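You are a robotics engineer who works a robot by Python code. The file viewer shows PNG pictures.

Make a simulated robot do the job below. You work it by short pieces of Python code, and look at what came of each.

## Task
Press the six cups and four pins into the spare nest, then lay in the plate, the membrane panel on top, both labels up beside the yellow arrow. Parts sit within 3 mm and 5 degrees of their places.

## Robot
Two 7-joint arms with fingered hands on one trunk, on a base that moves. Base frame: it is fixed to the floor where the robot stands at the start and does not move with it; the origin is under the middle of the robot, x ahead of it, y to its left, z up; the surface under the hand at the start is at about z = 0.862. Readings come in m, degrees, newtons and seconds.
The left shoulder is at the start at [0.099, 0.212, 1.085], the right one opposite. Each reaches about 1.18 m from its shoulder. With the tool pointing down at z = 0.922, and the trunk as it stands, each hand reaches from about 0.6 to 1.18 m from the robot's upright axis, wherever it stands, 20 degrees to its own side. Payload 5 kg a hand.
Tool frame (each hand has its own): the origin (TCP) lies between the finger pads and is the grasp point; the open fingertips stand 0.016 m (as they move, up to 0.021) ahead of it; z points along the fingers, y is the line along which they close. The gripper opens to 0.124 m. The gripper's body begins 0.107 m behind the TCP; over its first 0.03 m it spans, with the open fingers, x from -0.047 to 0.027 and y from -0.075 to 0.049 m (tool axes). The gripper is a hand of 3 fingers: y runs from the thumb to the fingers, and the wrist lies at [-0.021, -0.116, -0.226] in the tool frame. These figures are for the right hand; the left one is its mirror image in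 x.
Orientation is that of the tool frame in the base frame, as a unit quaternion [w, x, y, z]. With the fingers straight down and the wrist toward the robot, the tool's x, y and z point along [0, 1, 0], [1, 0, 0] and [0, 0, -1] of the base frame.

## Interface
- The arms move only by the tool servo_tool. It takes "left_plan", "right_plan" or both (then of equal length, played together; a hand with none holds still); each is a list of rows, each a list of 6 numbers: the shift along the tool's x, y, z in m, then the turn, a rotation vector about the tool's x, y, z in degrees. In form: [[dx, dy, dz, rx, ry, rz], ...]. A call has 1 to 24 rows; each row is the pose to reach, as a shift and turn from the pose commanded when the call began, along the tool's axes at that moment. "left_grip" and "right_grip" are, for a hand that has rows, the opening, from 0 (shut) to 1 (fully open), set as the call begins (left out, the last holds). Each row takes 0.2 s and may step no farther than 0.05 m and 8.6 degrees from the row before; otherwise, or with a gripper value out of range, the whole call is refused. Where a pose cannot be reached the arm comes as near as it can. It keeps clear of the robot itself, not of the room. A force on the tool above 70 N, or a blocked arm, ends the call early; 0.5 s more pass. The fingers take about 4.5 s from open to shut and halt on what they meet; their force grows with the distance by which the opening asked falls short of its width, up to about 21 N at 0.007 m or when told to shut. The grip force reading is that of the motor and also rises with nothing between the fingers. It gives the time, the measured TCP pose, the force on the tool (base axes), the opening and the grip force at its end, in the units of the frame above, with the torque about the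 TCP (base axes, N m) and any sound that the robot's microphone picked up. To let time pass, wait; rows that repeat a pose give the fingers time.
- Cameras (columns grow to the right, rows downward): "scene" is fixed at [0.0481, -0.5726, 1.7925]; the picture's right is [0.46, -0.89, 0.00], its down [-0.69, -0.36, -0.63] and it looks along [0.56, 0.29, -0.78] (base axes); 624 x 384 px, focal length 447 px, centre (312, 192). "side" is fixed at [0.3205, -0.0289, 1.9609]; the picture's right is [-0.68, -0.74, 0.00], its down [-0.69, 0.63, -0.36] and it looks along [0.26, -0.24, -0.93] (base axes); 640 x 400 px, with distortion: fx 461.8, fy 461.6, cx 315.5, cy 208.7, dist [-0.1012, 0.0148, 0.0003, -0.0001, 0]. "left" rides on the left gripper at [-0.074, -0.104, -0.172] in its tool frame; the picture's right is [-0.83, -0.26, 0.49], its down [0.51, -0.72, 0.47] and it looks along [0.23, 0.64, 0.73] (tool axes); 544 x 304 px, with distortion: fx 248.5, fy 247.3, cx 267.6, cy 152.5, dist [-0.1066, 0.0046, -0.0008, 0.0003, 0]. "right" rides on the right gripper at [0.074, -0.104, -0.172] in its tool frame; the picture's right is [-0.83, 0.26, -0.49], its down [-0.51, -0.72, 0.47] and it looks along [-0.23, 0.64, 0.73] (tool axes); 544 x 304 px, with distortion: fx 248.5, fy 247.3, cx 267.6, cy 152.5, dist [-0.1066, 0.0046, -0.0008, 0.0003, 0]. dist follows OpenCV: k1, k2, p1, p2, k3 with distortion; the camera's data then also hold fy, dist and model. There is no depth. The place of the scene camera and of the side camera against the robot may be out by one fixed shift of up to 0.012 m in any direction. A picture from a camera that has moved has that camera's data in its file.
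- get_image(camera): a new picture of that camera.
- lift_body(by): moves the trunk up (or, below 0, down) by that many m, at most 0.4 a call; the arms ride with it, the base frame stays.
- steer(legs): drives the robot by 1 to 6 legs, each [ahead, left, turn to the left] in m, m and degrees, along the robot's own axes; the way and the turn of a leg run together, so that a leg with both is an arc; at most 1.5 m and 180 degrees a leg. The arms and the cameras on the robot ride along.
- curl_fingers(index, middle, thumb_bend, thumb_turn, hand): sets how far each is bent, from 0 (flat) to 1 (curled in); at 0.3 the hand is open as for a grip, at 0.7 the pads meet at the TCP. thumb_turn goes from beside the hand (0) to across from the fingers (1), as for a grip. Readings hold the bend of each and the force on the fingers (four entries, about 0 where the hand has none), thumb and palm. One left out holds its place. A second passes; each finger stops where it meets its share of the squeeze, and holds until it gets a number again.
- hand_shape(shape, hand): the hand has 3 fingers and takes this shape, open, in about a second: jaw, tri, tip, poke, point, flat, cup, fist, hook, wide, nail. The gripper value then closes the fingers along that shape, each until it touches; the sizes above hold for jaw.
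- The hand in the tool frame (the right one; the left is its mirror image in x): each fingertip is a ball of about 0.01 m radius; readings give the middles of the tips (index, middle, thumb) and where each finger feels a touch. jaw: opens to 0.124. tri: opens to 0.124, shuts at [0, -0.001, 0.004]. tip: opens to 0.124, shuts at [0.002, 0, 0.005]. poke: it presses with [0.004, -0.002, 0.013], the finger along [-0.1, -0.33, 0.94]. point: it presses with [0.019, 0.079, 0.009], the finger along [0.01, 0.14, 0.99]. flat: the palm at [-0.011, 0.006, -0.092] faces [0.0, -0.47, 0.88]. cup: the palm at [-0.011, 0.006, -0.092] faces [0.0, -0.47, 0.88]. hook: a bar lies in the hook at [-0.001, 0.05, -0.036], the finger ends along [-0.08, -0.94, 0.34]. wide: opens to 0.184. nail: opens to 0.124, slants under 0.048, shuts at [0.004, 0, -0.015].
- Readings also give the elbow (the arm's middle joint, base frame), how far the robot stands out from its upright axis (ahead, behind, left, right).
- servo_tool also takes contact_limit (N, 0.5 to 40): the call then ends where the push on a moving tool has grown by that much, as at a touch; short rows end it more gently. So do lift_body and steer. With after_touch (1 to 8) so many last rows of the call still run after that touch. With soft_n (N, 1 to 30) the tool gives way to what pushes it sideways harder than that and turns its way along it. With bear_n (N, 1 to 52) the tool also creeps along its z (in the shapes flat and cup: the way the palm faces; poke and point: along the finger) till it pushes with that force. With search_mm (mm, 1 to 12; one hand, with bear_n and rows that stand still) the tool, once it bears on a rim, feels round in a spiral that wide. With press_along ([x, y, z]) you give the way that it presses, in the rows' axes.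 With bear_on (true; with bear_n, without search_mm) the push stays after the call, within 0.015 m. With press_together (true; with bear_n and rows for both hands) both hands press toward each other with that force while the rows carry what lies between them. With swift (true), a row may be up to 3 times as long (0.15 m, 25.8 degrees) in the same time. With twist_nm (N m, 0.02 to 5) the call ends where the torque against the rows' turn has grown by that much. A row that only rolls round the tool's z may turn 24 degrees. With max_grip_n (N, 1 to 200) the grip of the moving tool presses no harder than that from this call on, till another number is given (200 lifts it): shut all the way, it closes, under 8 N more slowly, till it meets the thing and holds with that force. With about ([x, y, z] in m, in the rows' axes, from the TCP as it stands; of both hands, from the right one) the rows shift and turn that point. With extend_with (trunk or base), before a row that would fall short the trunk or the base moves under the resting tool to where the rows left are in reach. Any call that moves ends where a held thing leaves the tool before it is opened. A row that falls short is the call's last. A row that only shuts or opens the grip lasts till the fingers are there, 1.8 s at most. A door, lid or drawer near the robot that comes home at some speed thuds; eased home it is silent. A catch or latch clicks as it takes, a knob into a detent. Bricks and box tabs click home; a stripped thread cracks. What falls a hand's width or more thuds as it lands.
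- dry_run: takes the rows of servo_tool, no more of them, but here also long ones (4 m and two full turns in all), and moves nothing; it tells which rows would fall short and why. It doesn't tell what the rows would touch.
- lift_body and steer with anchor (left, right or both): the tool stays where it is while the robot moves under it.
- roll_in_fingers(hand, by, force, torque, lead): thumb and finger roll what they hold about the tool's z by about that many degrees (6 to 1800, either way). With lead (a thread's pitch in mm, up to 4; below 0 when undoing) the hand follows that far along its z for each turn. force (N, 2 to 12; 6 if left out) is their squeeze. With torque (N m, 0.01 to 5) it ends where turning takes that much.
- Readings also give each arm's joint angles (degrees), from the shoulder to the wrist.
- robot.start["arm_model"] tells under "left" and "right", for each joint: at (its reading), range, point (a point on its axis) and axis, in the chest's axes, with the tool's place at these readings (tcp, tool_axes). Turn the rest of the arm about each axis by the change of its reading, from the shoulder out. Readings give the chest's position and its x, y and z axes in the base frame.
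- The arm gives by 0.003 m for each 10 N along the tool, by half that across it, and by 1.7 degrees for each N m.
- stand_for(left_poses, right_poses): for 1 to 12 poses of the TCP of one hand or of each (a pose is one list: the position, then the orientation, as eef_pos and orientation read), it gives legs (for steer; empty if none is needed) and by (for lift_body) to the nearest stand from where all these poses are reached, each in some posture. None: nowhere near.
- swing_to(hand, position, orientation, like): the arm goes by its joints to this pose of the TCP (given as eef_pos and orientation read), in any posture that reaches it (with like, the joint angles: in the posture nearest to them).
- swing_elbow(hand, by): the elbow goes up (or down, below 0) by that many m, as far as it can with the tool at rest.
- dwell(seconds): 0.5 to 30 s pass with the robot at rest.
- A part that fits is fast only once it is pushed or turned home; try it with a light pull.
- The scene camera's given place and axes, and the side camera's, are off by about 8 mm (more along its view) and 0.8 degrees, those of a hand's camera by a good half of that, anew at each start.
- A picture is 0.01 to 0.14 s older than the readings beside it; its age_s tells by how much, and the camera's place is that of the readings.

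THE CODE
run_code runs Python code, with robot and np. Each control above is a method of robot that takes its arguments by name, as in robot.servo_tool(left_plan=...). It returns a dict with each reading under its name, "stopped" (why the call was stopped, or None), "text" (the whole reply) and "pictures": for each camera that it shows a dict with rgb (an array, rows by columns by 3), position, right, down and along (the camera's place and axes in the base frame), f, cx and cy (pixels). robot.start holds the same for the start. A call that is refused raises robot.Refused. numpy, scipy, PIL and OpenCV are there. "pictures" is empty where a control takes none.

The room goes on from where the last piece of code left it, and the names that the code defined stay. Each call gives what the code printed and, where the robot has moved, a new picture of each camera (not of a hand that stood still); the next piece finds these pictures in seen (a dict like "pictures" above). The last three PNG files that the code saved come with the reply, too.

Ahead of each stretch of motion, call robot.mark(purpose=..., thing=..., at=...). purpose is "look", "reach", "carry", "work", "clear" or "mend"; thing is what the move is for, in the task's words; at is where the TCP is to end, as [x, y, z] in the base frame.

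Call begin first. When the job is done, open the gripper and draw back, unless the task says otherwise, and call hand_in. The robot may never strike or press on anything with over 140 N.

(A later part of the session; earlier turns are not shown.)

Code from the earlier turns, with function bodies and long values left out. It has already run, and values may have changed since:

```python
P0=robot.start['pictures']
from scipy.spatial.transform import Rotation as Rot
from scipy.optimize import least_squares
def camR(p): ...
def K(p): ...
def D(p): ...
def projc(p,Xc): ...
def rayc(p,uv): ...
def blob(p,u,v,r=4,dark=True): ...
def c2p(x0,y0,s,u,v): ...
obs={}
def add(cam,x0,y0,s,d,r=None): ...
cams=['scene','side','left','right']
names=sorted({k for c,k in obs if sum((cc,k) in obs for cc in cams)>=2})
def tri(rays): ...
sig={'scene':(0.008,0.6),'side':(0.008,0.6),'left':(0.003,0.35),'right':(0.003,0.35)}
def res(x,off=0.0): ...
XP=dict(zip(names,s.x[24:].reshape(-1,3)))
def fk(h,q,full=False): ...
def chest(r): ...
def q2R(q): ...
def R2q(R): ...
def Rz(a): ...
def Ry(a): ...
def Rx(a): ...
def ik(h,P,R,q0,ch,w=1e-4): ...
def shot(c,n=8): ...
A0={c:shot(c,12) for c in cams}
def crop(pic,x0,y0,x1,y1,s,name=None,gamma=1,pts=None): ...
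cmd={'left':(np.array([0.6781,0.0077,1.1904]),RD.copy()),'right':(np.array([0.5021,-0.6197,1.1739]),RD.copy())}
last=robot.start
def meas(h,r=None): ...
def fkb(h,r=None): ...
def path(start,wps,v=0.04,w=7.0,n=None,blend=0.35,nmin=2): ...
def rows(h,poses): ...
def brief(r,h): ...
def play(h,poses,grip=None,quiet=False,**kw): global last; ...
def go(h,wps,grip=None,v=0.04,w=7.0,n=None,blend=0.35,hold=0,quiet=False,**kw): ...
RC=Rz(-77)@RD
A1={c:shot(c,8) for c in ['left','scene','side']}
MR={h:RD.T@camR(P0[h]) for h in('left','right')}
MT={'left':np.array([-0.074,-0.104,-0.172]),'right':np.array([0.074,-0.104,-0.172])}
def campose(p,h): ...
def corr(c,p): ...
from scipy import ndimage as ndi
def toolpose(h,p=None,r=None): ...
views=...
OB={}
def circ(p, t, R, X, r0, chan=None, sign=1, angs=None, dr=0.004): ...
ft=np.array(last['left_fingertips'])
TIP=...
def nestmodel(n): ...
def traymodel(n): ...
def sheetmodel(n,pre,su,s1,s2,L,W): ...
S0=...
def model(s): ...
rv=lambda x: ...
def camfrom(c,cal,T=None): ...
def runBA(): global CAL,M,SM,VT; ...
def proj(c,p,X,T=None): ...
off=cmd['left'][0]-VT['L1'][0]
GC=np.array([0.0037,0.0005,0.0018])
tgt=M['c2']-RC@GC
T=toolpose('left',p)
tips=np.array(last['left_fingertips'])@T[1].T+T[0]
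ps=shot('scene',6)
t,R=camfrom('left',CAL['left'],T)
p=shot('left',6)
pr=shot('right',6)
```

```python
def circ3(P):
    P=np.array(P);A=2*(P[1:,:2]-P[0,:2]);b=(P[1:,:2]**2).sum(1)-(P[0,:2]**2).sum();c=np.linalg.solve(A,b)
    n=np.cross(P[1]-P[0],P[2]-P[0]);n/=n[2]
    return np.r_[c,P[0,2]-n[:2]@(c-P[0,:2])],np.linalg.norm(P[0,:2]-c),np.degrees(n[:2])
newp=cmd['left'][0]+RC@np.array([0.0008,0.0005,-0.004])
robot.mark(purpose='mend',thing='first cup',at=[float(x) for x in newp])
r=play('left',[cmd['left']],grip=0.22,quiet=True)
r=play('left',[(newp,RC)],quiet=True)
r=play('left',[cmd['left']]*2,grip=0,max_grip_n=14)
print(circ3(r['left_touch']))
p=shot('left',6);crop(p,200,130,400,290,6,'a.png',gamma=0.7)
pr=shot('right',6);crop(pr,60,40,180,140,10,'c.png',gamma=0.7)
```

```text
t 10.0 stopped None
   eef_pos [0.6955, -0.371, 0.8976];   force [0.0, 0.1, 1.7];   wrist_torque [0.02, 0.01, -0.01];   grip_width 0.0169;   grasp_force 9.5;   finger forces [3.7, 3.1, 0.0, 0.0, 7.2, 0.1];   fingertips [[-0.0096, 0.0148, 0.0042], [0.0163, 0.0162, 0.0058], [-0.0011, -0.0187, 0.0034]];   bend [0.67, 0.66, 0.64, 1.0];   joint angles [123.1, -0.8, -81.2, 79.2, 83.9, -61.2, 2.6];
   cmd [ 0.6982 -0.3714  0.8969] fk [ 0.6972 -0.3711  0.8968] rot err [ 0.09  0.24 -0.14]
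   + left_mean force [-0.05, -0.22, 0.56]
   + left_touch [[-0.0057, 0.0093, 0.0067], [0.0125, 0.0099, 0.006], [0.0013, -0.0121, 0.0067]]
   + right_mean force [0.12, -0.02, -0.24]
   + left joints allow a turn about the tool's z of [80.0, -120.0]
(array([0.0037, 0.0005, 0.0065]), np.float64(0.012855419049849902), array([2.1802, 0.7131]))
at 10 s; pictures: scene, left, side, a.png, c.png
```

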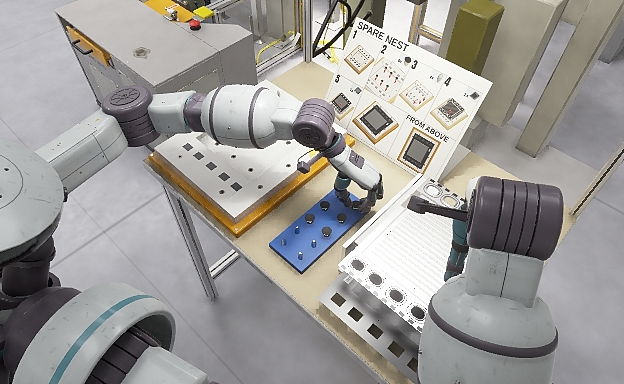

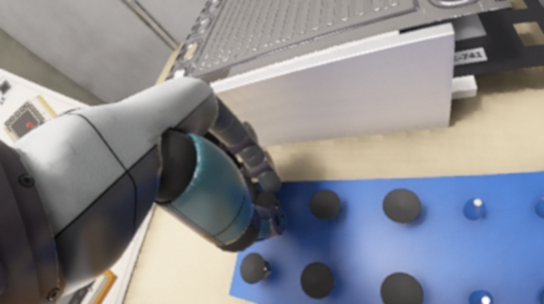

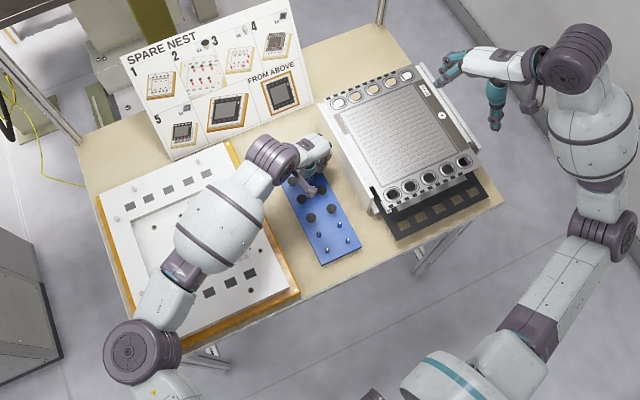

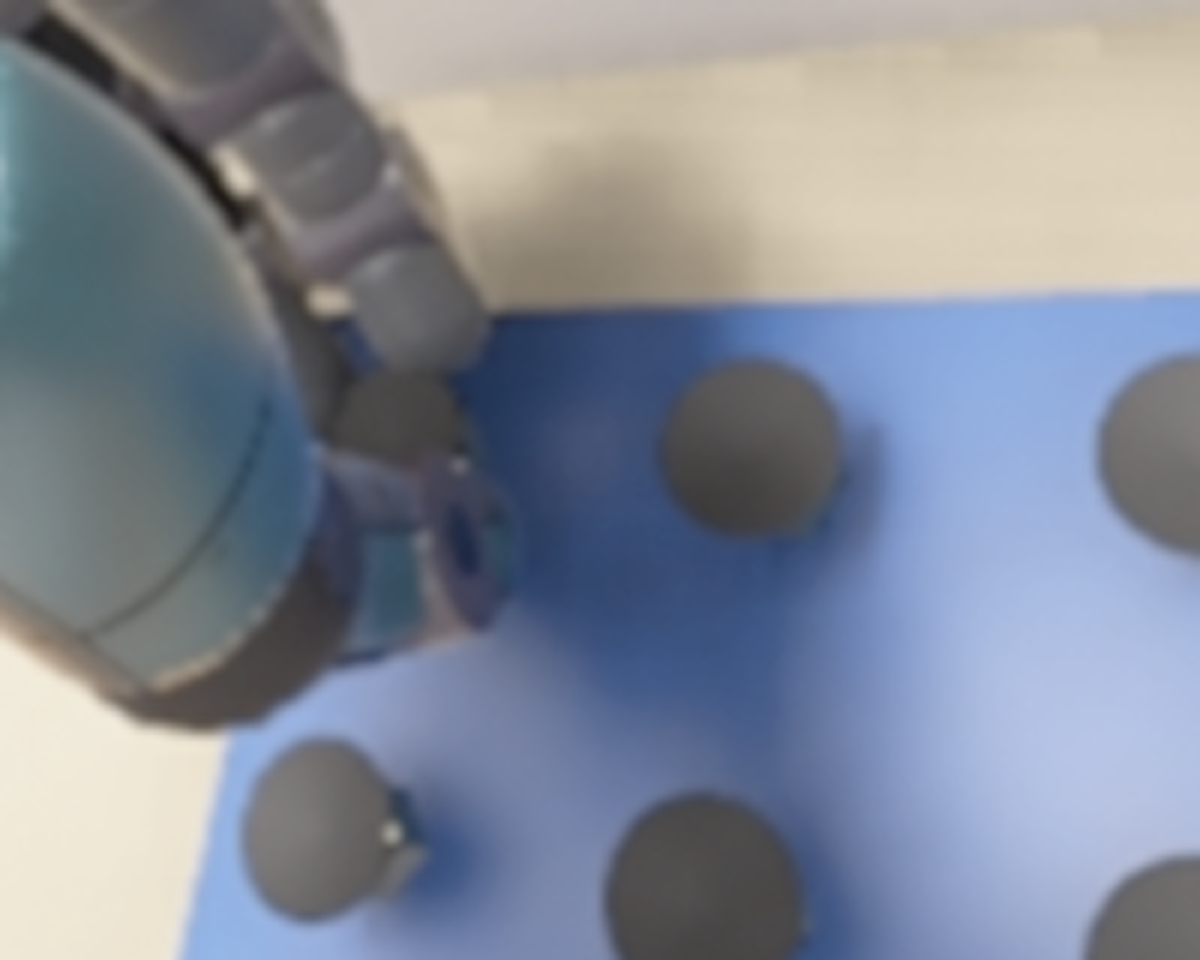

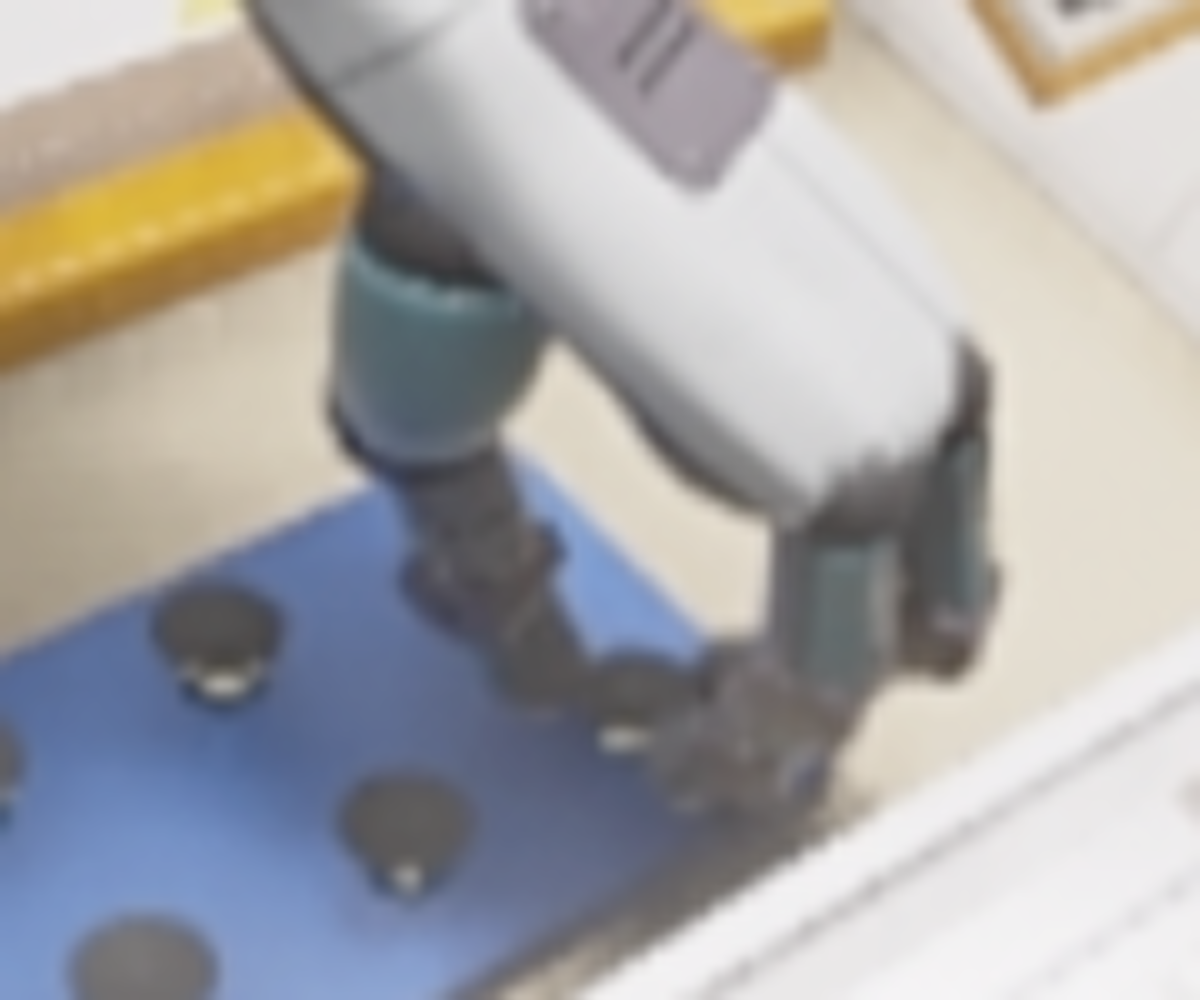

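```python
G=np.array([0.0037,0.0005,0.0065])
off=np.array([0.0012,-0.0002,-0.0001])
CH=0.0172
seat=M['hFR']+[0,0,CH]-RC@G+off
robot.mark(purpose='carry',thing='first cup',at=[float(x) for x in seat])
p0=cmd['left'][0]
ps=[(p0+[0,0,z],RC) for z in(0.004,0.012,0.026)]
up=np.r_[p0[:2]+0.12*(seat[:2]-p0[:2]),0.972]
ps+=path(ps[-1],[(up,RC),(np.r_[seat[:2]-0.05*(seat[:2]-p0[:2]),0.972],RC),(seat+[0,0,0.02],RC)],v=0.035,blend=0.8)
r=play('left',ps)
print(circ3(r['left_touch']))
p=shot('left',6);T=toolpose('left',p);print(T[0])
nk=[k for k in M if k[0] in 'hsr' or k[:2] in('pN','pR','cF','cN')]
crop(p,180,40,544,304,4,'a.png',pts=proj('left',p,[M[k] for k in nk]))
pr=shot('right',6);crop(pr,10,0,110,70,12,'c.png',gamma=0.8)
ps_=shot('scene',6);crop(ps_,255,100,325,165,14,'b.png',gamma=0.8)
```

```text
t 11.3 stopped stopped in row 5 (left hand): the held thing left the tool; the commanded pose is now the measured one
   eef_pos [0.7016, -0.3607, 0.9405];   force [0.5, 0.9, -1.1];   wrist_torque [-0.04, 0.0, 0.02];   grip_width 0.0014;   grasp_force 0.0;   finger forces [0.0, 0.0, 0.1, 0.0, 0.0, 0.0];   fingertips [[-0.0087, 0.0098, 0.0044], [0.0163, 0.0085, 0.0046], [0.0001, -0.0122, 0.0041]];   bend [0.69, 0.7, 0.69, 1.0];   joint angles [125.9, -0.1, -79.5, 78.8, 86.7, -63.4, 1.8];
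   cmd [ 0.806  -0.1179  0.9412] fk [ 0.7038 -0.36    0.939 ] rot err [ 0.1   0.13 -0.26]
   + left joints allow a turn about the tool's z of [80.0, -130.0]
   + stopped in row 5 (left hand) the held thing left the tool; the commanded pose is now the measured one
Traceback (most recent call last):
  File "code13", line 12, in <module>
    print(circ3(r['left_touch']))
                ~^^^^^^^^^^^^^^
KeyError: 'left_touch'
at 11 s; pictures: scene, left, side
```

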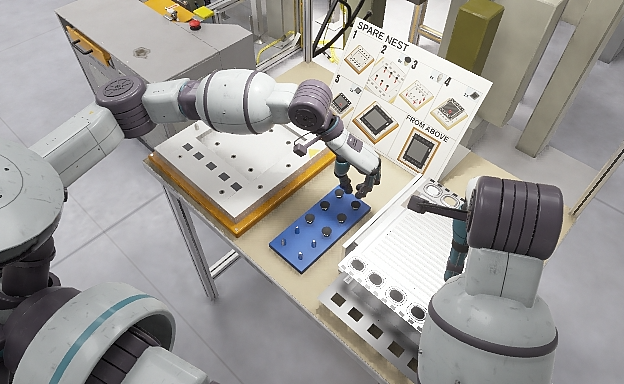

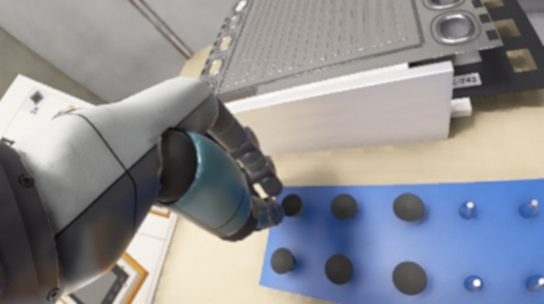

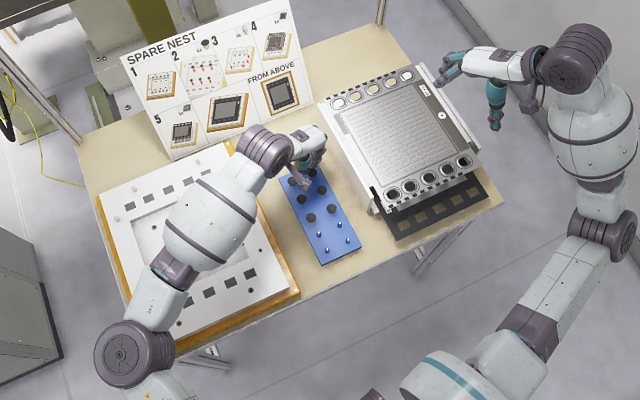

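```python
def resync(h,p=None):
    if p is None: p=robot.get_image(camera=h)['pictures'][h]
    cmd[h]=toolpose(h,p);return cmd[h]
def pnp(p,T,items):
    # refine tool position from (X,uv,sigma) items
    def f(x):
        TT=(T[0]+x[:3],rv(x[3:])@T[1]);t,R=camfrom('left',CAL['left'],TT)
        return np.r_[np.concatenate([(projc(p,(X-t)@R)[0]-uv)/s for X,uv,s in items]),x[:3]/0.0006,np.degrees(x[3:])/0.08]
    s=least_squares(f,np.zeros(6),loss='soft_l1',x_scale='jac');return (T[0]+s.x[:3],rv(s.x[3:])@T[1]),s.fun[:-6]
p=shot('left',6);T=resync('left',p);print(T[0],np.degrees(Rot.from_matrix(T[1]@RC.T).as_rotvec()))
t,R=camfrom('left',CAL['left'],T);views['L3']=dict(cam='left',p=p,T=T)
for k in['c1','c2','c3','c4','c5','c6']:
    c,r0,uv,e=circ(p,t,R,M[k],0.0123,2);print(k,c-M[k],round(r0,4),uv,round(e,2))
    if k!='c2':OB[('L3',k)]=(uv,0.3)
tgt=np.array([0.6967,-0.3712,0.8946])
robot.mark(purpose='mend',thing='first cup',at=[float(x) for x in tgt])
r=go('left',[(tgt+[0,0,0.022],RC),(tgt,RC)],grip=0.26,n=5)
p=shot('left',6);T=toolpose('left',p);print(T[0],tgt)
r=play('left',[cmd['left']]*1,grip=0,max_grip_n=12)
print(circ3(r['left_touch']))
pr=shot('right',6);crop(pr,60,40,180,140,10,'c.png',gamma=0.7)
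```

```text
[ 0.703  -0.3607  0.9397] [ 0.0491  0.1701 -0.1839]
c1 [ 0.     -0.0001  0.    ] 0.0121 [281.4478 260.2548] 0.09
c2 [-0.0003  0.0006  0.    ] 0.0118 [290.7664 204.7097] 0.12
c3 [ 0.0003 -0.0001  0.    ] 0.0122 [338.2863 268.8952] 0.09
c4 [0.0004 0.0002 0.    ] 0.0122 [343.1349 205.8499] 0.1
c5 [0.0004 0.0001 0.    ] 0.0123 [408.8932 277.672 ] 0.1
c6 [0.0003 0.0002 0.    ] 0.0122 [407.8914 206.7574] 0.09
t 12.8 stopped None
   eef_pos [0.6959, -0.3725, 0.8948];   force [-0.3, 0.3, -0.5];   wrist_torque [0.01, -0.01, 0.04];   grip_width 0.0316;   grasp_force 0.2;   finger forces [0.0, 0.0, 0.1, 0.0, 0.0, 0.0];   fingertips [[-0.0091, 0.0261, 0.0057], [0.0161, 0.0256, 0.0046], [-0.001, -0.0276, 0.0031]];   bend [0.6, 0.6, 0.6, 1.0];   joint angles [122.8, -0.9, -81.2, 79.2, 83.5, -61.3, 2.6];
   cmd [ 0.6967 -0.3712  0.8946] fk [ 0.6968 -0.3715  0.8933] rot err [ 0.21  0.14 -0.26]
   + left joints allow a turn about the tool's z of [80.0, -120.0]
[ 0.6966 -0.3716  0.8943] [ 0.6967 -0.3712  0.8946]
t 14.3 stopped None
   eef_pos [0.6956, -0.3725, 0.8949];   force [-0.8, -0.2, -0.4];   wrist_torque [0.02, -0.01, -0.01];   grip_width 0.0167;   grasp_force 8.4;   finger forces [4.4, 3.2, 0.1, 0.0, 6.9, 0.1];   fingertips [[-0.0087, 0.0171, 0.0046], [0.0159, 0.0179, 0.0055], [0.0001, -0.0181, 0.0024]];   bend [0.65, 0.65, 0.65, 1.0];   joint angles [122.8, -0.9, -81.2, 79.2, 83.5, -61.3, 2.6];
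   cmd [ 0.6967 -0.3712  0.8946] fk [ 0.6968 -0.3715  0.8934] rot err [ 0.21  0.14 -0.26]
   + left_mean force [0.01, 0.03, 0.21]
   + left_touch [[-0.0034, 0.012, 0.0037], [0.0111, 0.0124, 0.0038], [0.0021, -0.0101, 0.0028]]
   + right_mean force [-0.14, -0.14, -0.17]
   + left joints allow a turn about the tool's z of [80.0, -120.0]
(array([0.0041, 0.0021, 0.0033]), np.float64(0.012405789666253324), array([-0.3285, -2.4151]))
at 14 s; pictures: scene, left, side, c.png
```

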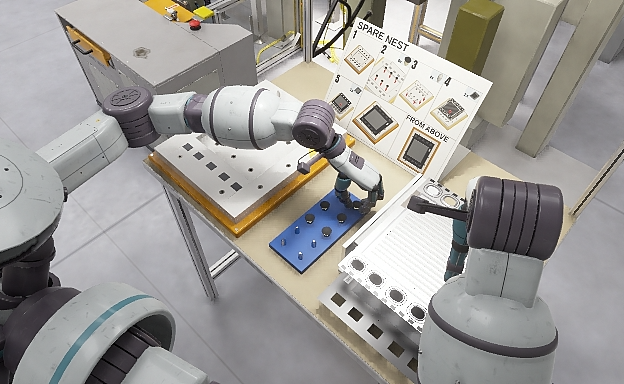

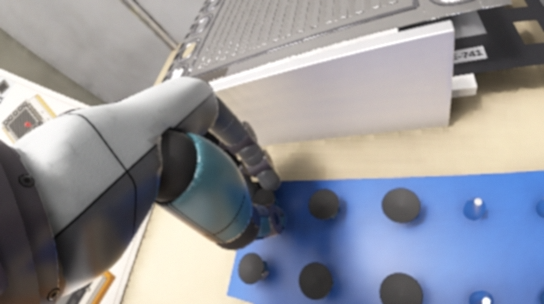

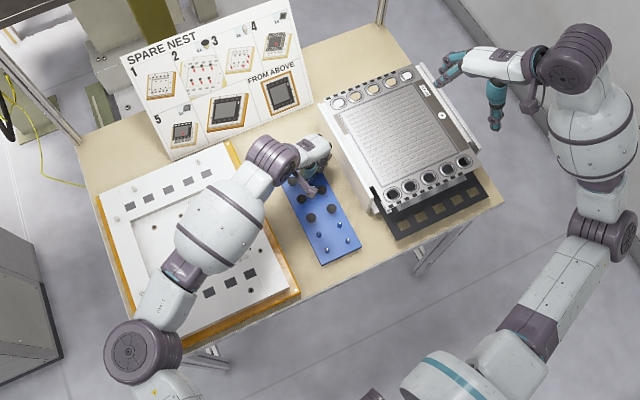

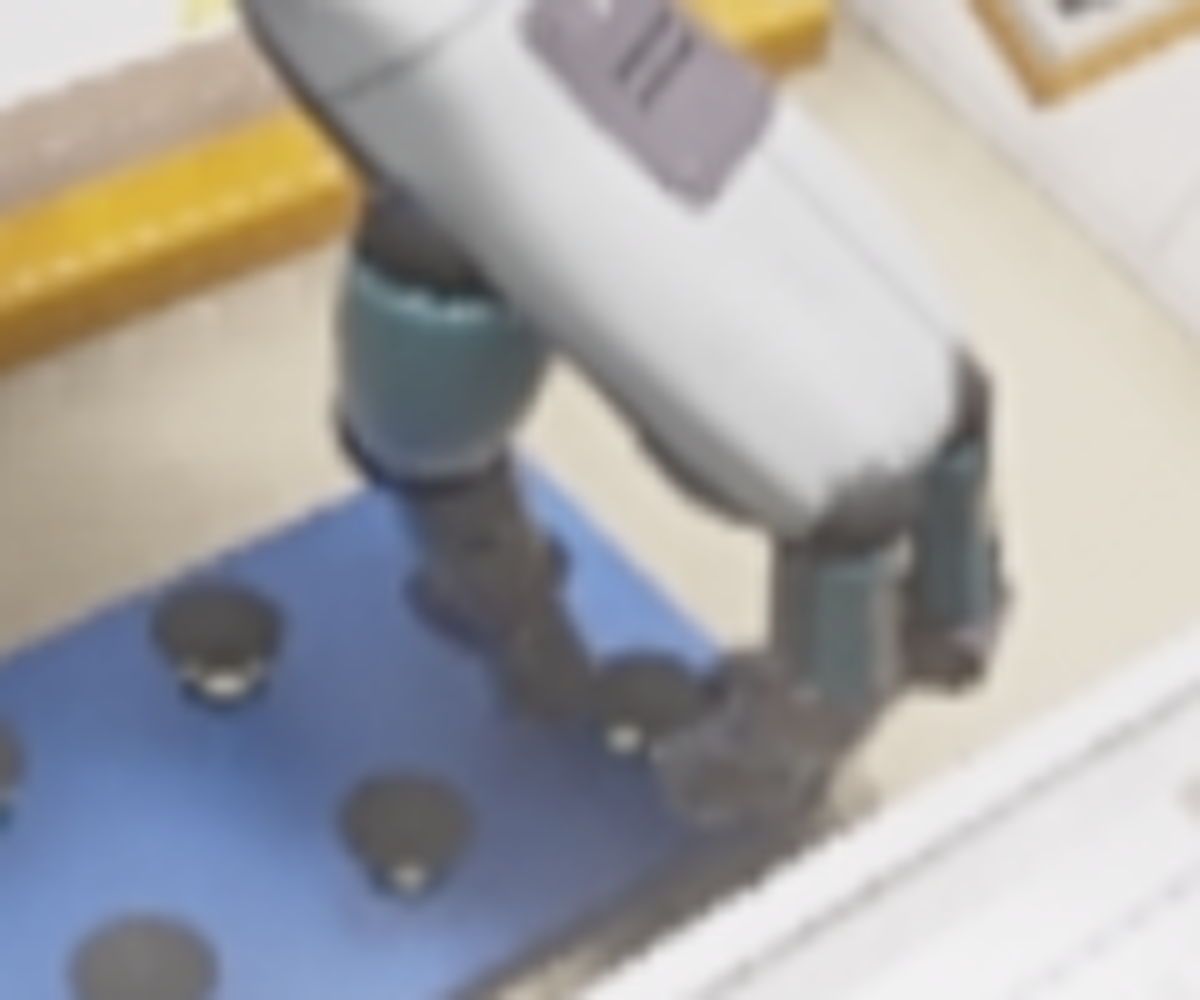

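```python
robot.mark(purpose='carry',thing='first cup',at=[float(x) for x in seat])
p0=cmd['left'][0]
r=play('left',[(p0+[0,0,z],RC) for z in(0.002,0.006,0.012,0.02,0.032,0.045)])
if 'left_touch' in r: print(circ3(r['left_touch']))
pr=shot('right',6);crop(pr,60,30,180,130,10,'c.png',gamma=0.7)
ps_=shot('scene',6);crop(ps_,320,160,400,230,14,'b.png',gamma=0.7)
p=shot('left',6);crop(p,230,160,320,250,12,'a.png',gamma=0.7)
```

```text
t 16.0 stopped None
   eef_pos [0.695, -0.3712, 0.9402];   force [0.1, -0.3, -0.4];   wrist_torque [-0.03, 0.0, -0.04];   grip_width 0.0178;   grasp_force 8.9;   finger forces [4.7, 3.1, 0.0, 0.1, 6.8, 0.0];   fingertips [[-0.0077, 0.0176, 0.0036], [0.0159, 0.0179, 0.0055], [0.0004, -0.0197, 0.0027]];   bend [0.66, 0.65, 0.64, 1.0];   joint angles [125.6, -1.3, -79.1, 78.4, 85.9, -63.7, 2.5];
   cmd [ 0.6967 -0.3712  0.9396] fk [ 0.697  -0.3718  0.9391] rot err [ 0.1   0.13 -0.26]
   + left_touch [[-0.0047, 0.0107, 0.0026], [0.0115, 0.0112, 0.0039], [0.0019, -0.0098, 0.0033]]
   + left joints allow a turn about the tool's z of [80.0, -120.0]
(array([0.0037, 0.0021, 0.0033]), np.float64(0.012015104433627728), array([-4.6124,  0.4715]))
at 16 s; pictures: scene, left, side, c.png, b.png, a.png
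```

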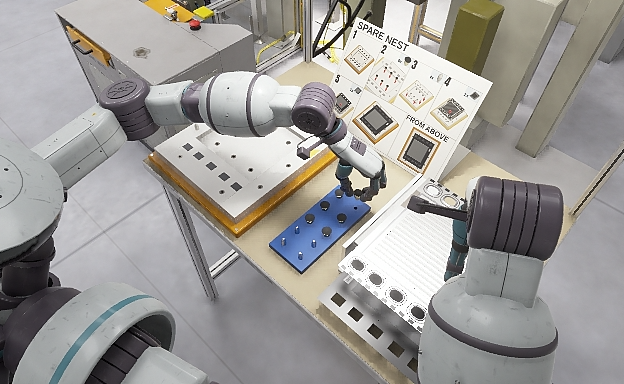

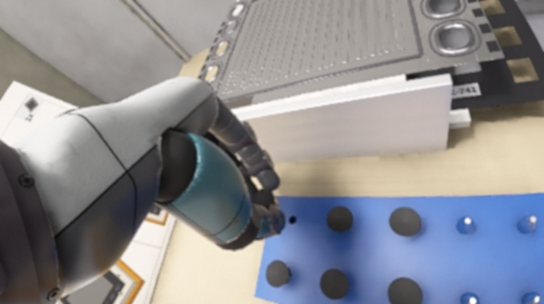

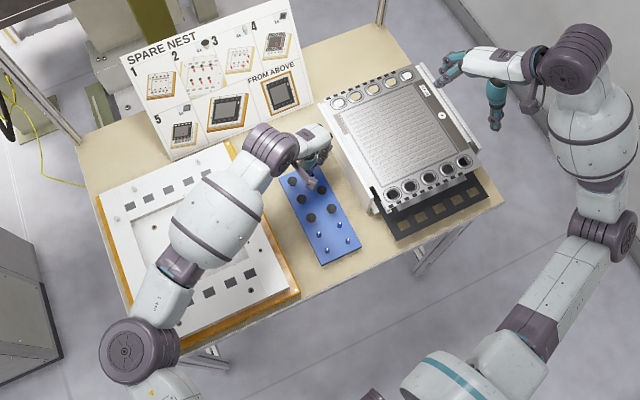

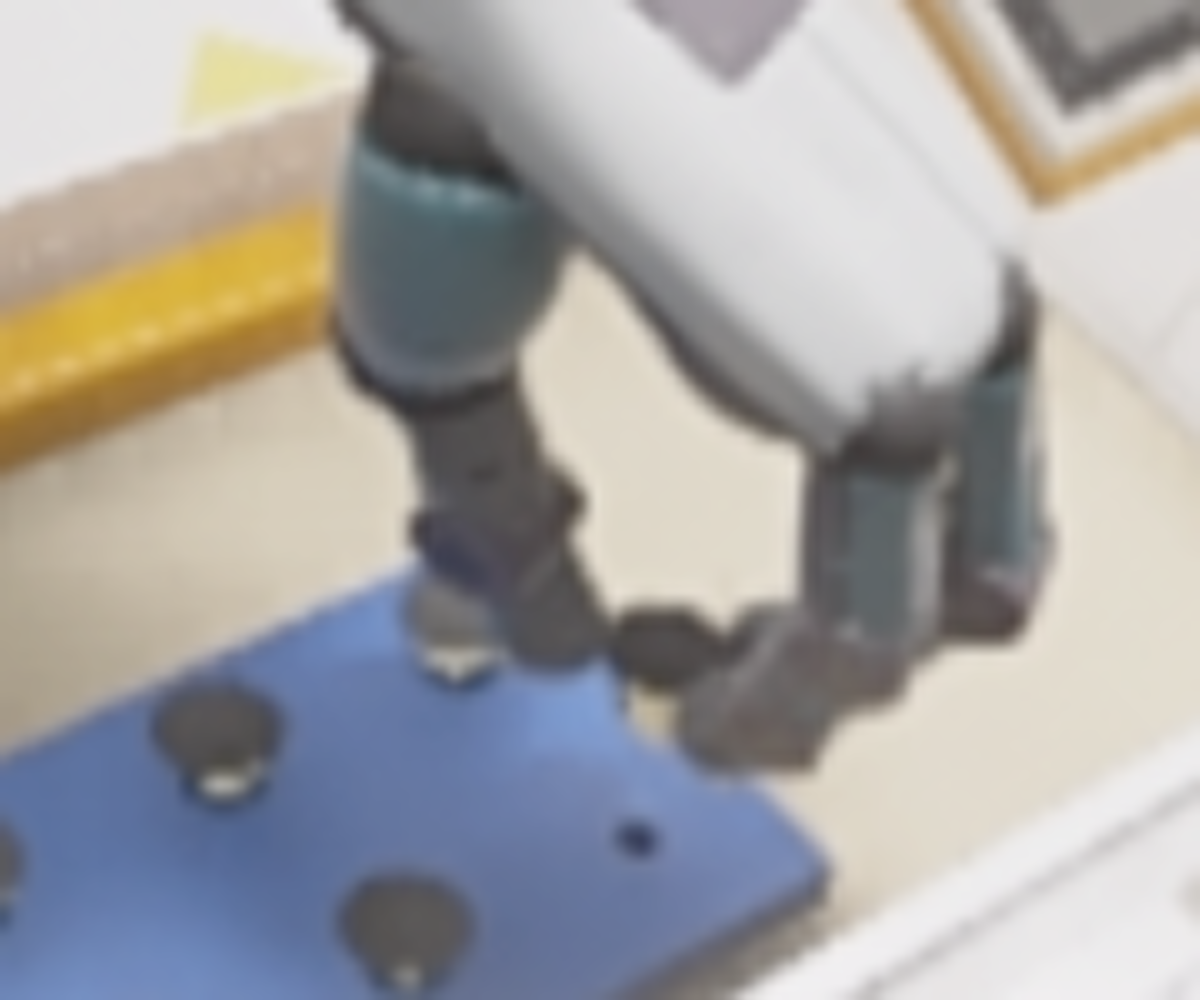

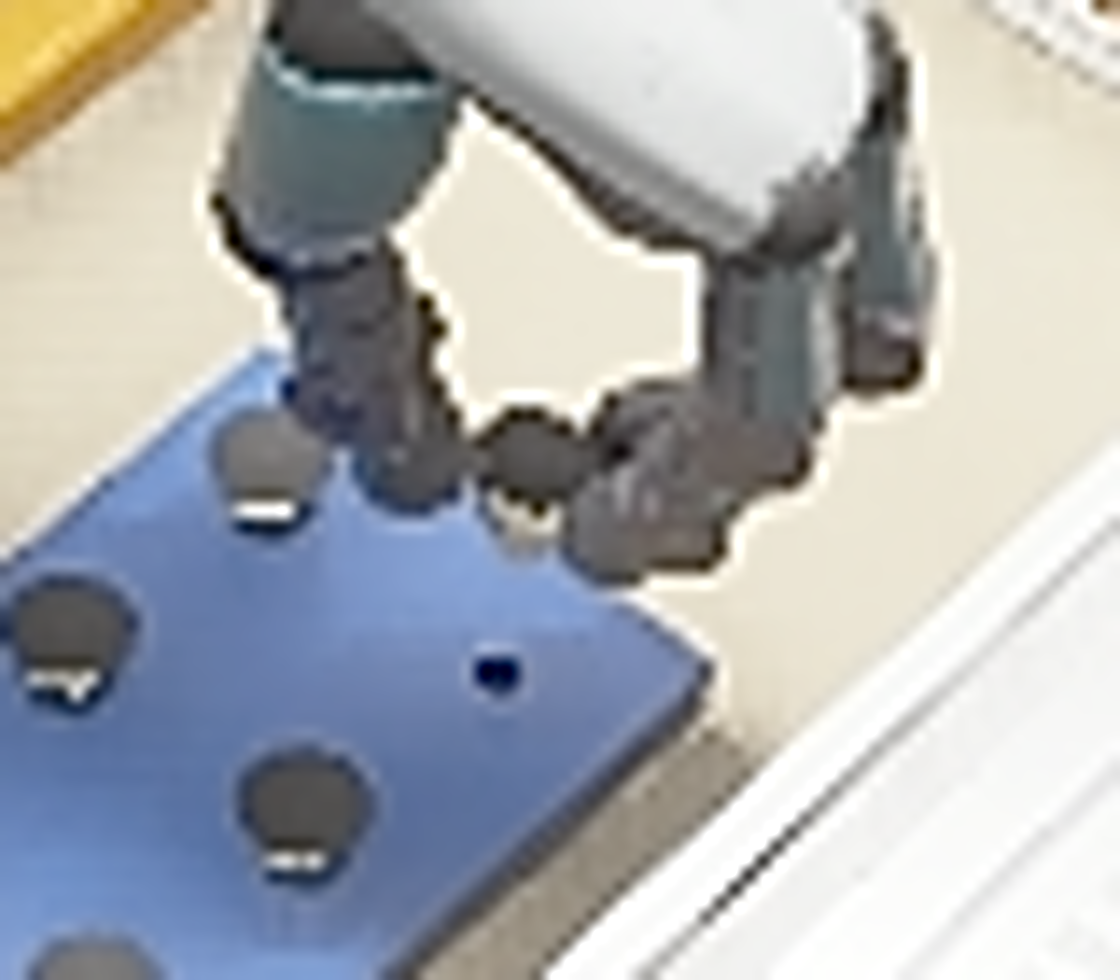

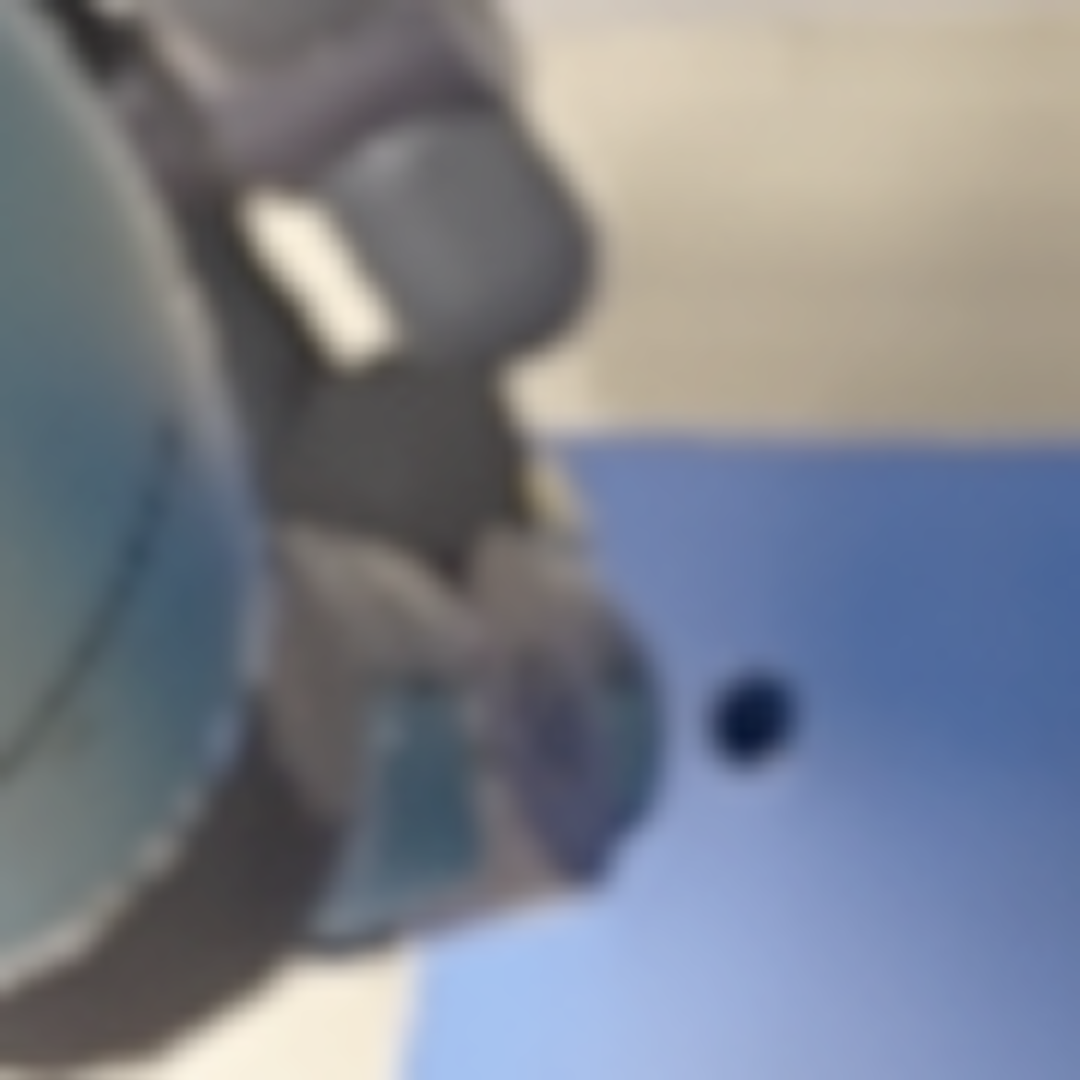

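```python
G=np.array([0.0034,0.0013,0.0033]);off=np.array([0.0001,0.0004,0.0004])
seat=M['hFR']+[0,0,CH]-RC@G+off
p0=cmd['left'][0]
r=go('left',[(np.r_[p0[:2]+0.2*(seat[:2]-p0[:2]),0.970],RC),(np.r_[seat[:2]-0.05*(seat[:2]-p0[:2]),0.968],RC),(seat+[0,0,0.017],RC)],v=0.035,blend=0.8)
if 'left_touch' in r: print(circ3(r['left_touch']))
p=shot('left',6);T=toolpose('left',p);print(T[0])
nk=[k for k in M if k[0] in 'hsr' or k[:2] in('pN','pR','cF','cN')]
crop(p,180,40,544,304,4,'a.png',pts=proj('left',p,[M[k] for k in nk]))
pr=shot('right',6);crop(pr,10,0,110,70,12,'c.png',gamma=0.8)
ps_=shot('scene',6);crop(ps_,255,100,325,165,14,'b.png',gamma=0.8)
```

```text
t 18.7 stopped None
   eef_pos [0.8055, -0.118, 0.9362];   force [-0.3, 0.1, -1.7];   wrist_torque [-0.02, -0.01, -0.01];   grip_width 0.0178;   grasp_force 8.7;   finger forces [4.7, 3.1, 0.1, 0.0, 6.8, 0.0];   fingertips [[-0.0077, 0.0176, 0.0036], [0.016, 0.0174, 0.0038], [0.0004, -0.0197, 0.0027]];   bend [0.66, 0.65, 0.64, 1.0];   joint angles [121.9, 21.5, -74.0, 83.0, 95.1, -68.5, -17.6];
   cmd [ 0.805  -0.1165  0.9355] fk [ 0.8062 -0.1173  0.9344] rot err [ 0.1   0.13 -0.26]
   + left_touch [[-0.0046, 0.0113, 0.0029], [0.0111, 0.012, 0.0042], [0.0017, -0.0104, 0.0026]]
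   + left joints allow a turn about the tool's z of [130.0, -210.0]
(array([0.0037, 0.0019, 0.0032]), np.float64(0.01249850316606871), array([-4.6487, -2.1417]))
[ 0.8064 -0.1177  0.9353]
at 19 s; pictures: scene, left, side, a.png, c.png, b.png
```

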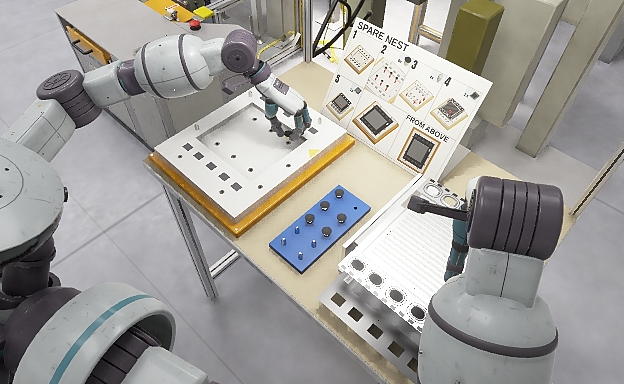

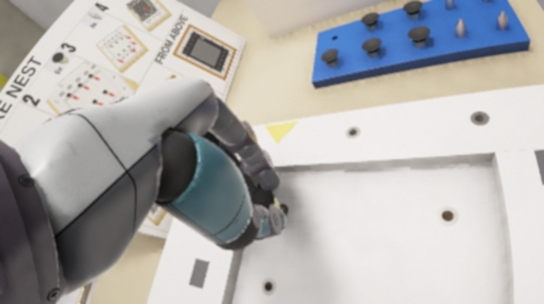

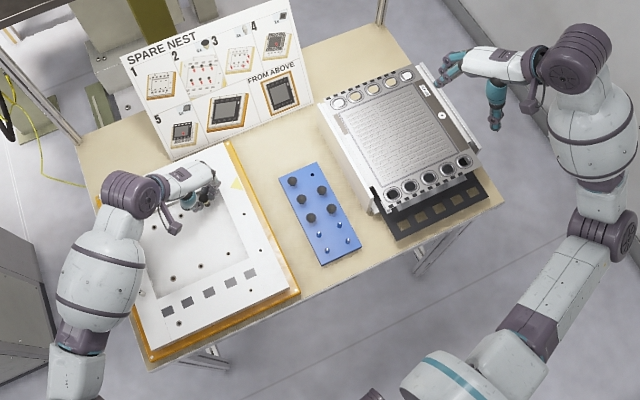

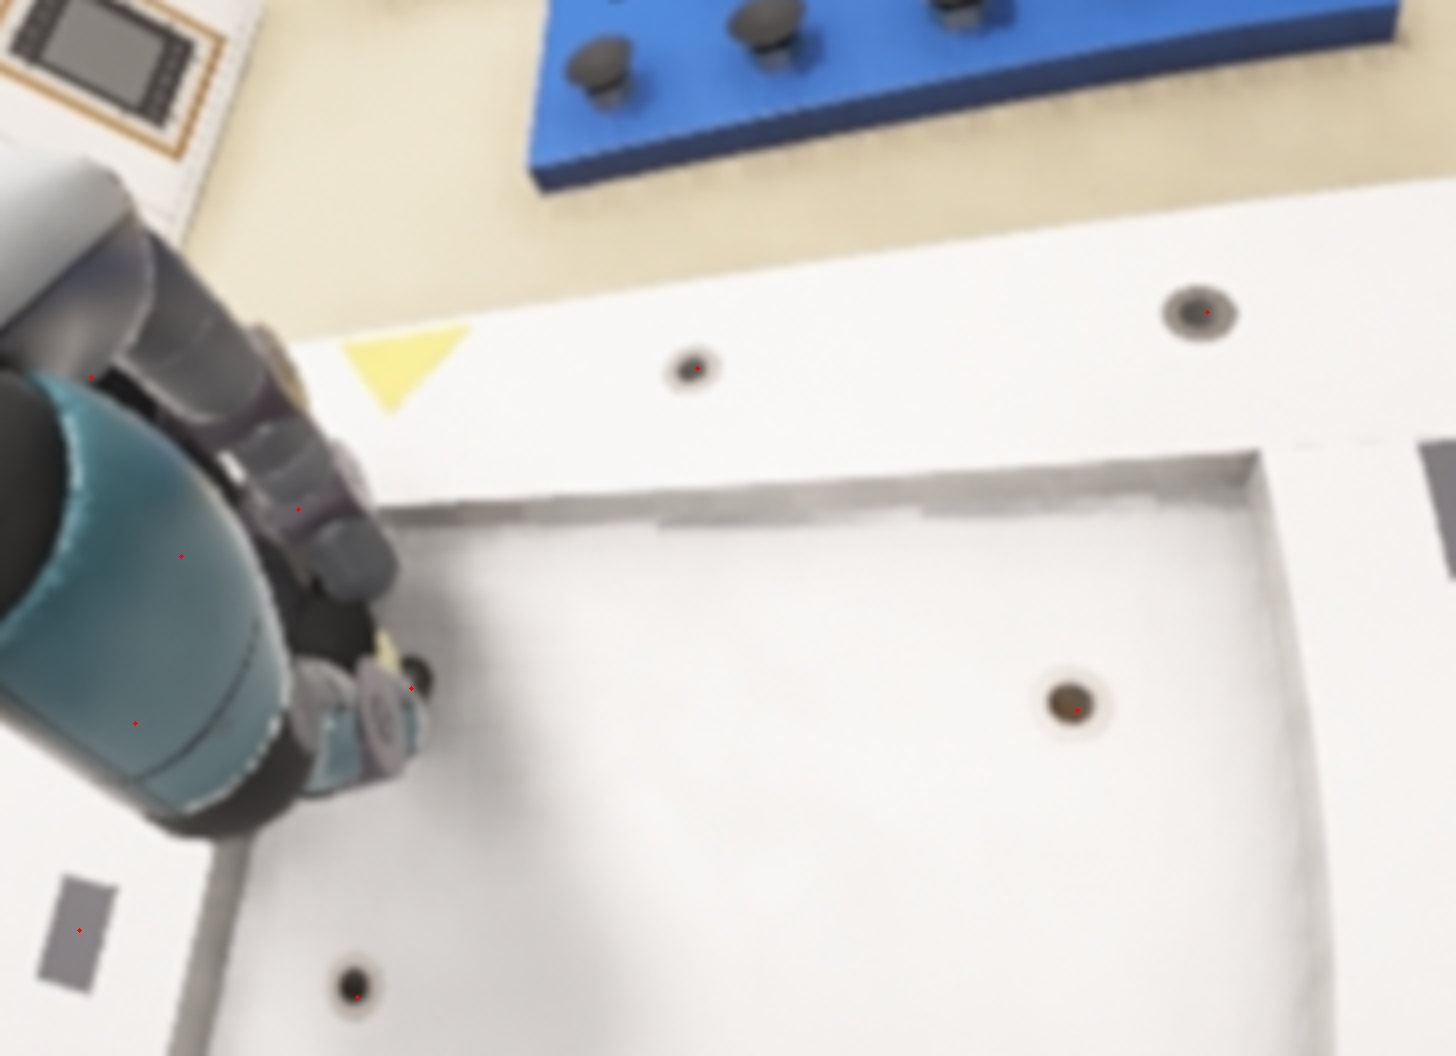

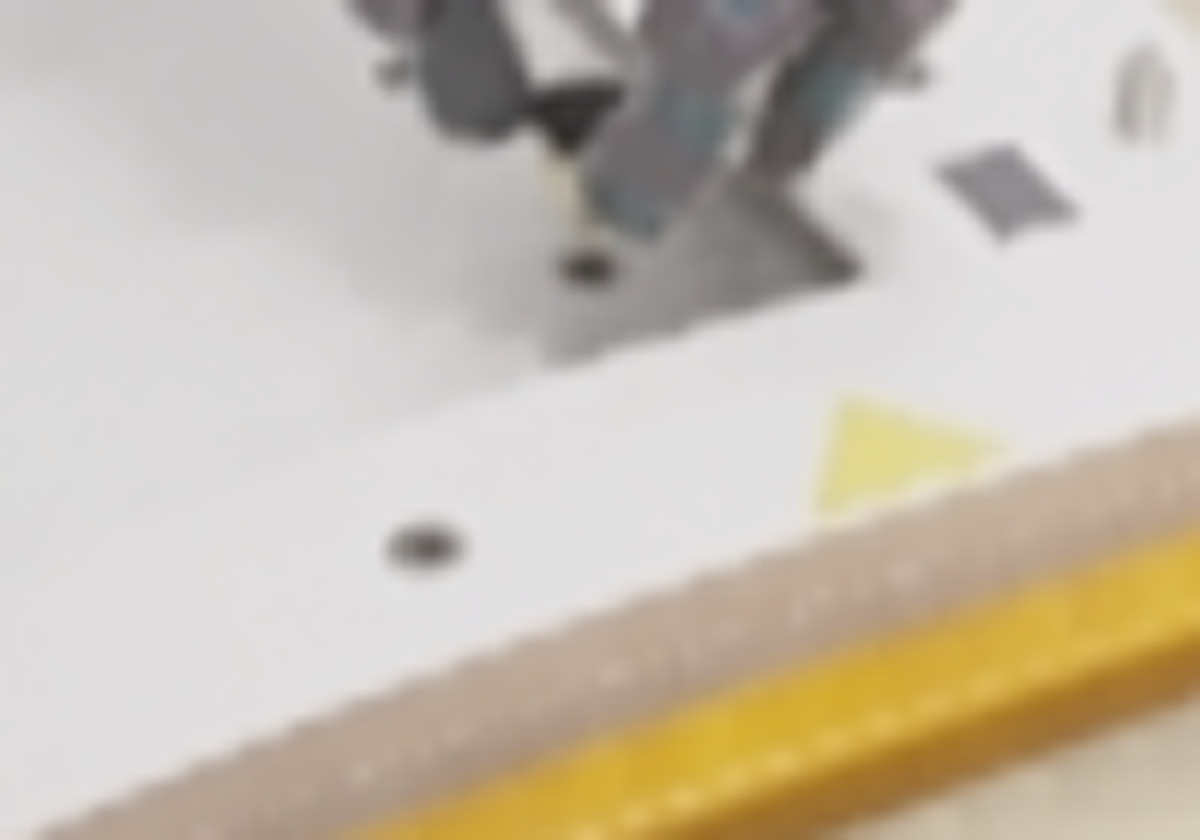

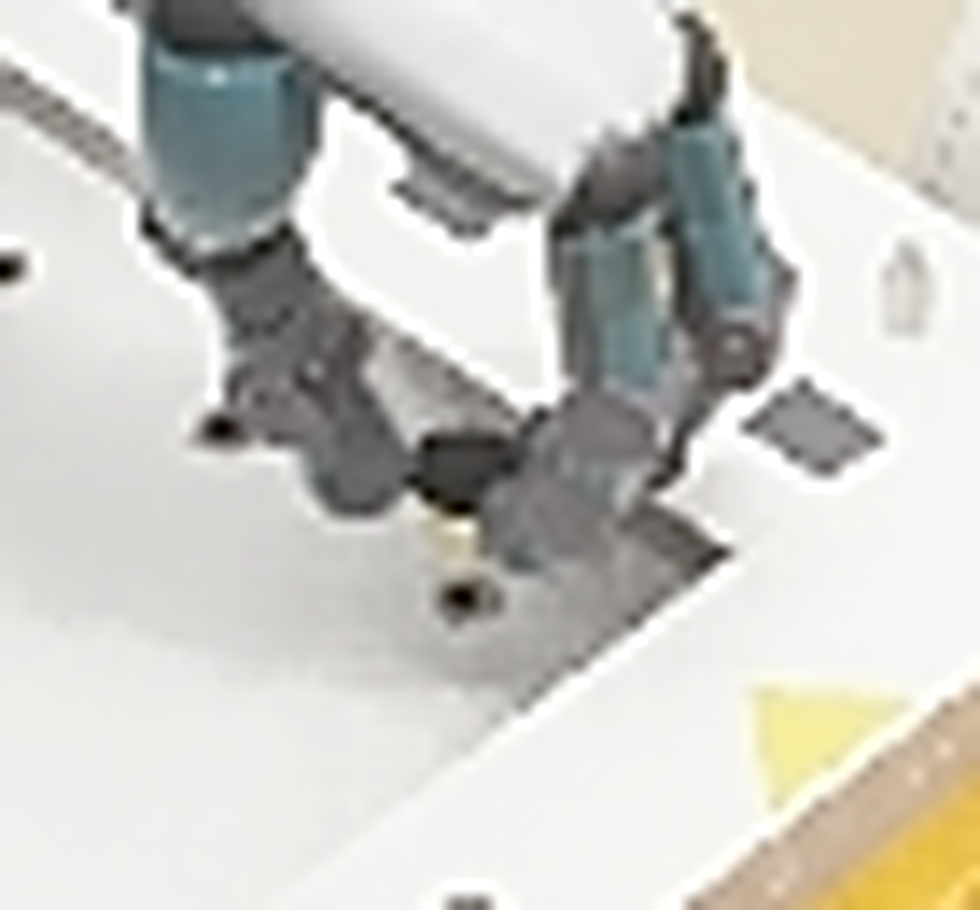

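```python
def seeholes(p,T,keys,show=True):
    t,R=camfrom('left',CAL['left'],T);it={}
    for k in keys:
        c,r0,uv,e=circ(p,t,R,M[k],0.0038,None,dr=0.003)
        c2,r2,uv2,e2=circ(p,t,R,c,0.0068,None,dr=0.0013)
        if show:print(k,c-M[k],round(r0,4),round(e,2),c2-M[k],round(r2,4),round(e2,2))
        it[k]=uv2 if e2<0.15 else uv
    return it
it=seeholes(p,T,['hFM','hNR','pRF','pRN'])
views['L4']=dict(cam='left',p=p,T=T)
for k in it:OB[('L4',k)]=(it[k],0.25)
OB[('L4','sF3')]=(np.array(c2p(180,40,4,78,934)),0.4);OB[('L4','tFL')]=(np.array(c2p(180,40,4,528,168)),0.6);OB[('L4','c1')]=(np.array(c2p(180,40,4,600,60)),0.6)
S0=SM.copy();runBA()
T=VT['L4'];print('hole in tool',T[1].T@(M['hFR']-T[0]))
```

```text
hFM [ 0.0008 -0.0025  0.    ] 0.0036 0.09 [ 0.0009 -0.0005  0.    ] 0.0053 0.22
hNR [ 0.0006 -0.0016  0.    ] 0.0038 0.01 [ 0.0006 -0.0015  0.    ] 0.0074 0.14
pRF [ 0.0012 -0.0003  0.    ] 0.0031 0.09 [ 0.0011 -0.0003  0.    ] 0.0041 0.04
pRN [ 0.0014 -0.0004  0.    ] 0.0064 0.08 [ 0.0014 -0.0004  0.    ] 0.0064 0.09
cost 159.43100229567057 468
scene [-0.0077 -0.0005 -0.0041] [-0.3621  0.1273 -0.9089]
side [ 0.0004 -0.0078 -0.006 ] [ 0.0002 -0.0429 -0.0183]
left [ 0.0001 -0.0043 -0.0036] [ 0.2396  0.3044 -0.3909]
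right [ 0.0017  0.0004 -0.0026] [0.0326 0.0935 0.8572]
L0 [ 0.0001 -0.0001 -0.0004] [ 0.0613  0.0018 -0.0115] [0.678  0.0077 1.1901]
R0 [0.     0.0001 0.0001] [ 0.0054  0.0081 -0.0314] [ 0.502  -0.6198  1.174 ]
L1 [ 0.0003 -0.0003 -0.0002] [-0.0104  0.0026  0.0098] [ 0.6996 -0.3727  0.9498]
L2 [-0.0001  0.     -0.    ] [ 0.0091 -0.0016  0.0135] [ 0.6961 -0.3709  0.8929]
L3 [-0.     -0.0002  0.0002] [-0.0014  0.0033  0.0251] [ 0.7029 -0.3609  0.9399]
L4 [-0.0002  0.0007  0.0003] [ 0.0046  0.0365 -0.0189] [ 0.8062 -0.1171  0.9356]
nest [  0.7625  -0.0294 -16.9439   0.9147   0.8977   0.0704   0.0715   0.141    0.0527   0.1009   0.1774   0.0875   0.1441   0.0001  -0.1004   0.2062   0.1696
   0.1037   0.114 ]
tray [  0.6151  -0.3159 -16.8613   0.8743   0.8914   0.8968   0.028    0.0971   0.0549  -0.0577  -0.1026   0.1272   0.0543]
sheets [  0.6127  -0.5896 -16.908    0.9524   0.5485  -0.5761 -17.0341   0.8947   0.1692   0.1337]
hole in tool [0.0026 0.002  0.0379]
at 19 s; pictures: none, as the robot has not moved
```

```python
p0=cmd['left'][0]
r=play('left',[(p0+[0,0,-z],RC) for z in(0.004,0.007,0.010,0.012,0.014,0.016,0.018)],contact_limit=3)
if 'left_touch' in r: print(circ3(r['left_touch']))
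p=shot('left',4);T=toolpose('left',p);print(T[0])
pr=shot('right',6);crop(pr,10,0,110,70,12,'c.png',gamma=0.8)
ps_=shot('scene',6);crop(ps_,255,100,325,165,14,'b.png',gamma=0.8)
```

```text
t 20.3 stopped stopped in row 6 (left hand): the force on the tool changed by as much as was asked; the commanded pose now lies on the row's line, as far along as the tool got
   eef_pos [0.8033, -0.1179, 0.9276];   force [-0.3, 0.0, -0.5];   wrist_torque [0.01, -0.01, 0.01];   grip_width 0.0168;   grasp_force 8.6;   finger forces [4.4, 4.1, 0.1, 0.1, 6.8, 0.0];   fingertips [[-0.0083, 0.0171, 0.0054], [0.0155, 0.0188, 0.0048], [0.0007, -0.0165, 0.0027]];   bend [0.65, 0.64, 0.65, 1.0];   joint angles [121.1, 21.7, -74.1, 83.4, 94.5, -68.1, -17.6];
   cmd [ 0.805  -0.1165  0.9175] fk [ 0.805  -0.1165  0.9242] rot err [ 0.1   0.13 -0.26]
   + left_touch [[-0.004, 0.011, 0.0039], [0.0106, 0.0124, 0.0039], [0.0024, -0.01, 0.0031]]
   + left joints allow a turn about the tool's z of [130.0, -200.0]
   + stopped in row 6 (left hand) the force on the tool changed by as much as was asked; the commanded pose now lies on the row's line, as far along as the tool got
(array([0.0042, 0.002 , 0.0035]), np.float64(0.012169986111418186), array([ 0.2034, -2.1207]))
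[ 0.8046 -0.1177  0.9258]
at 20 s; pictures: scene, left, side, c.png, b.png
```

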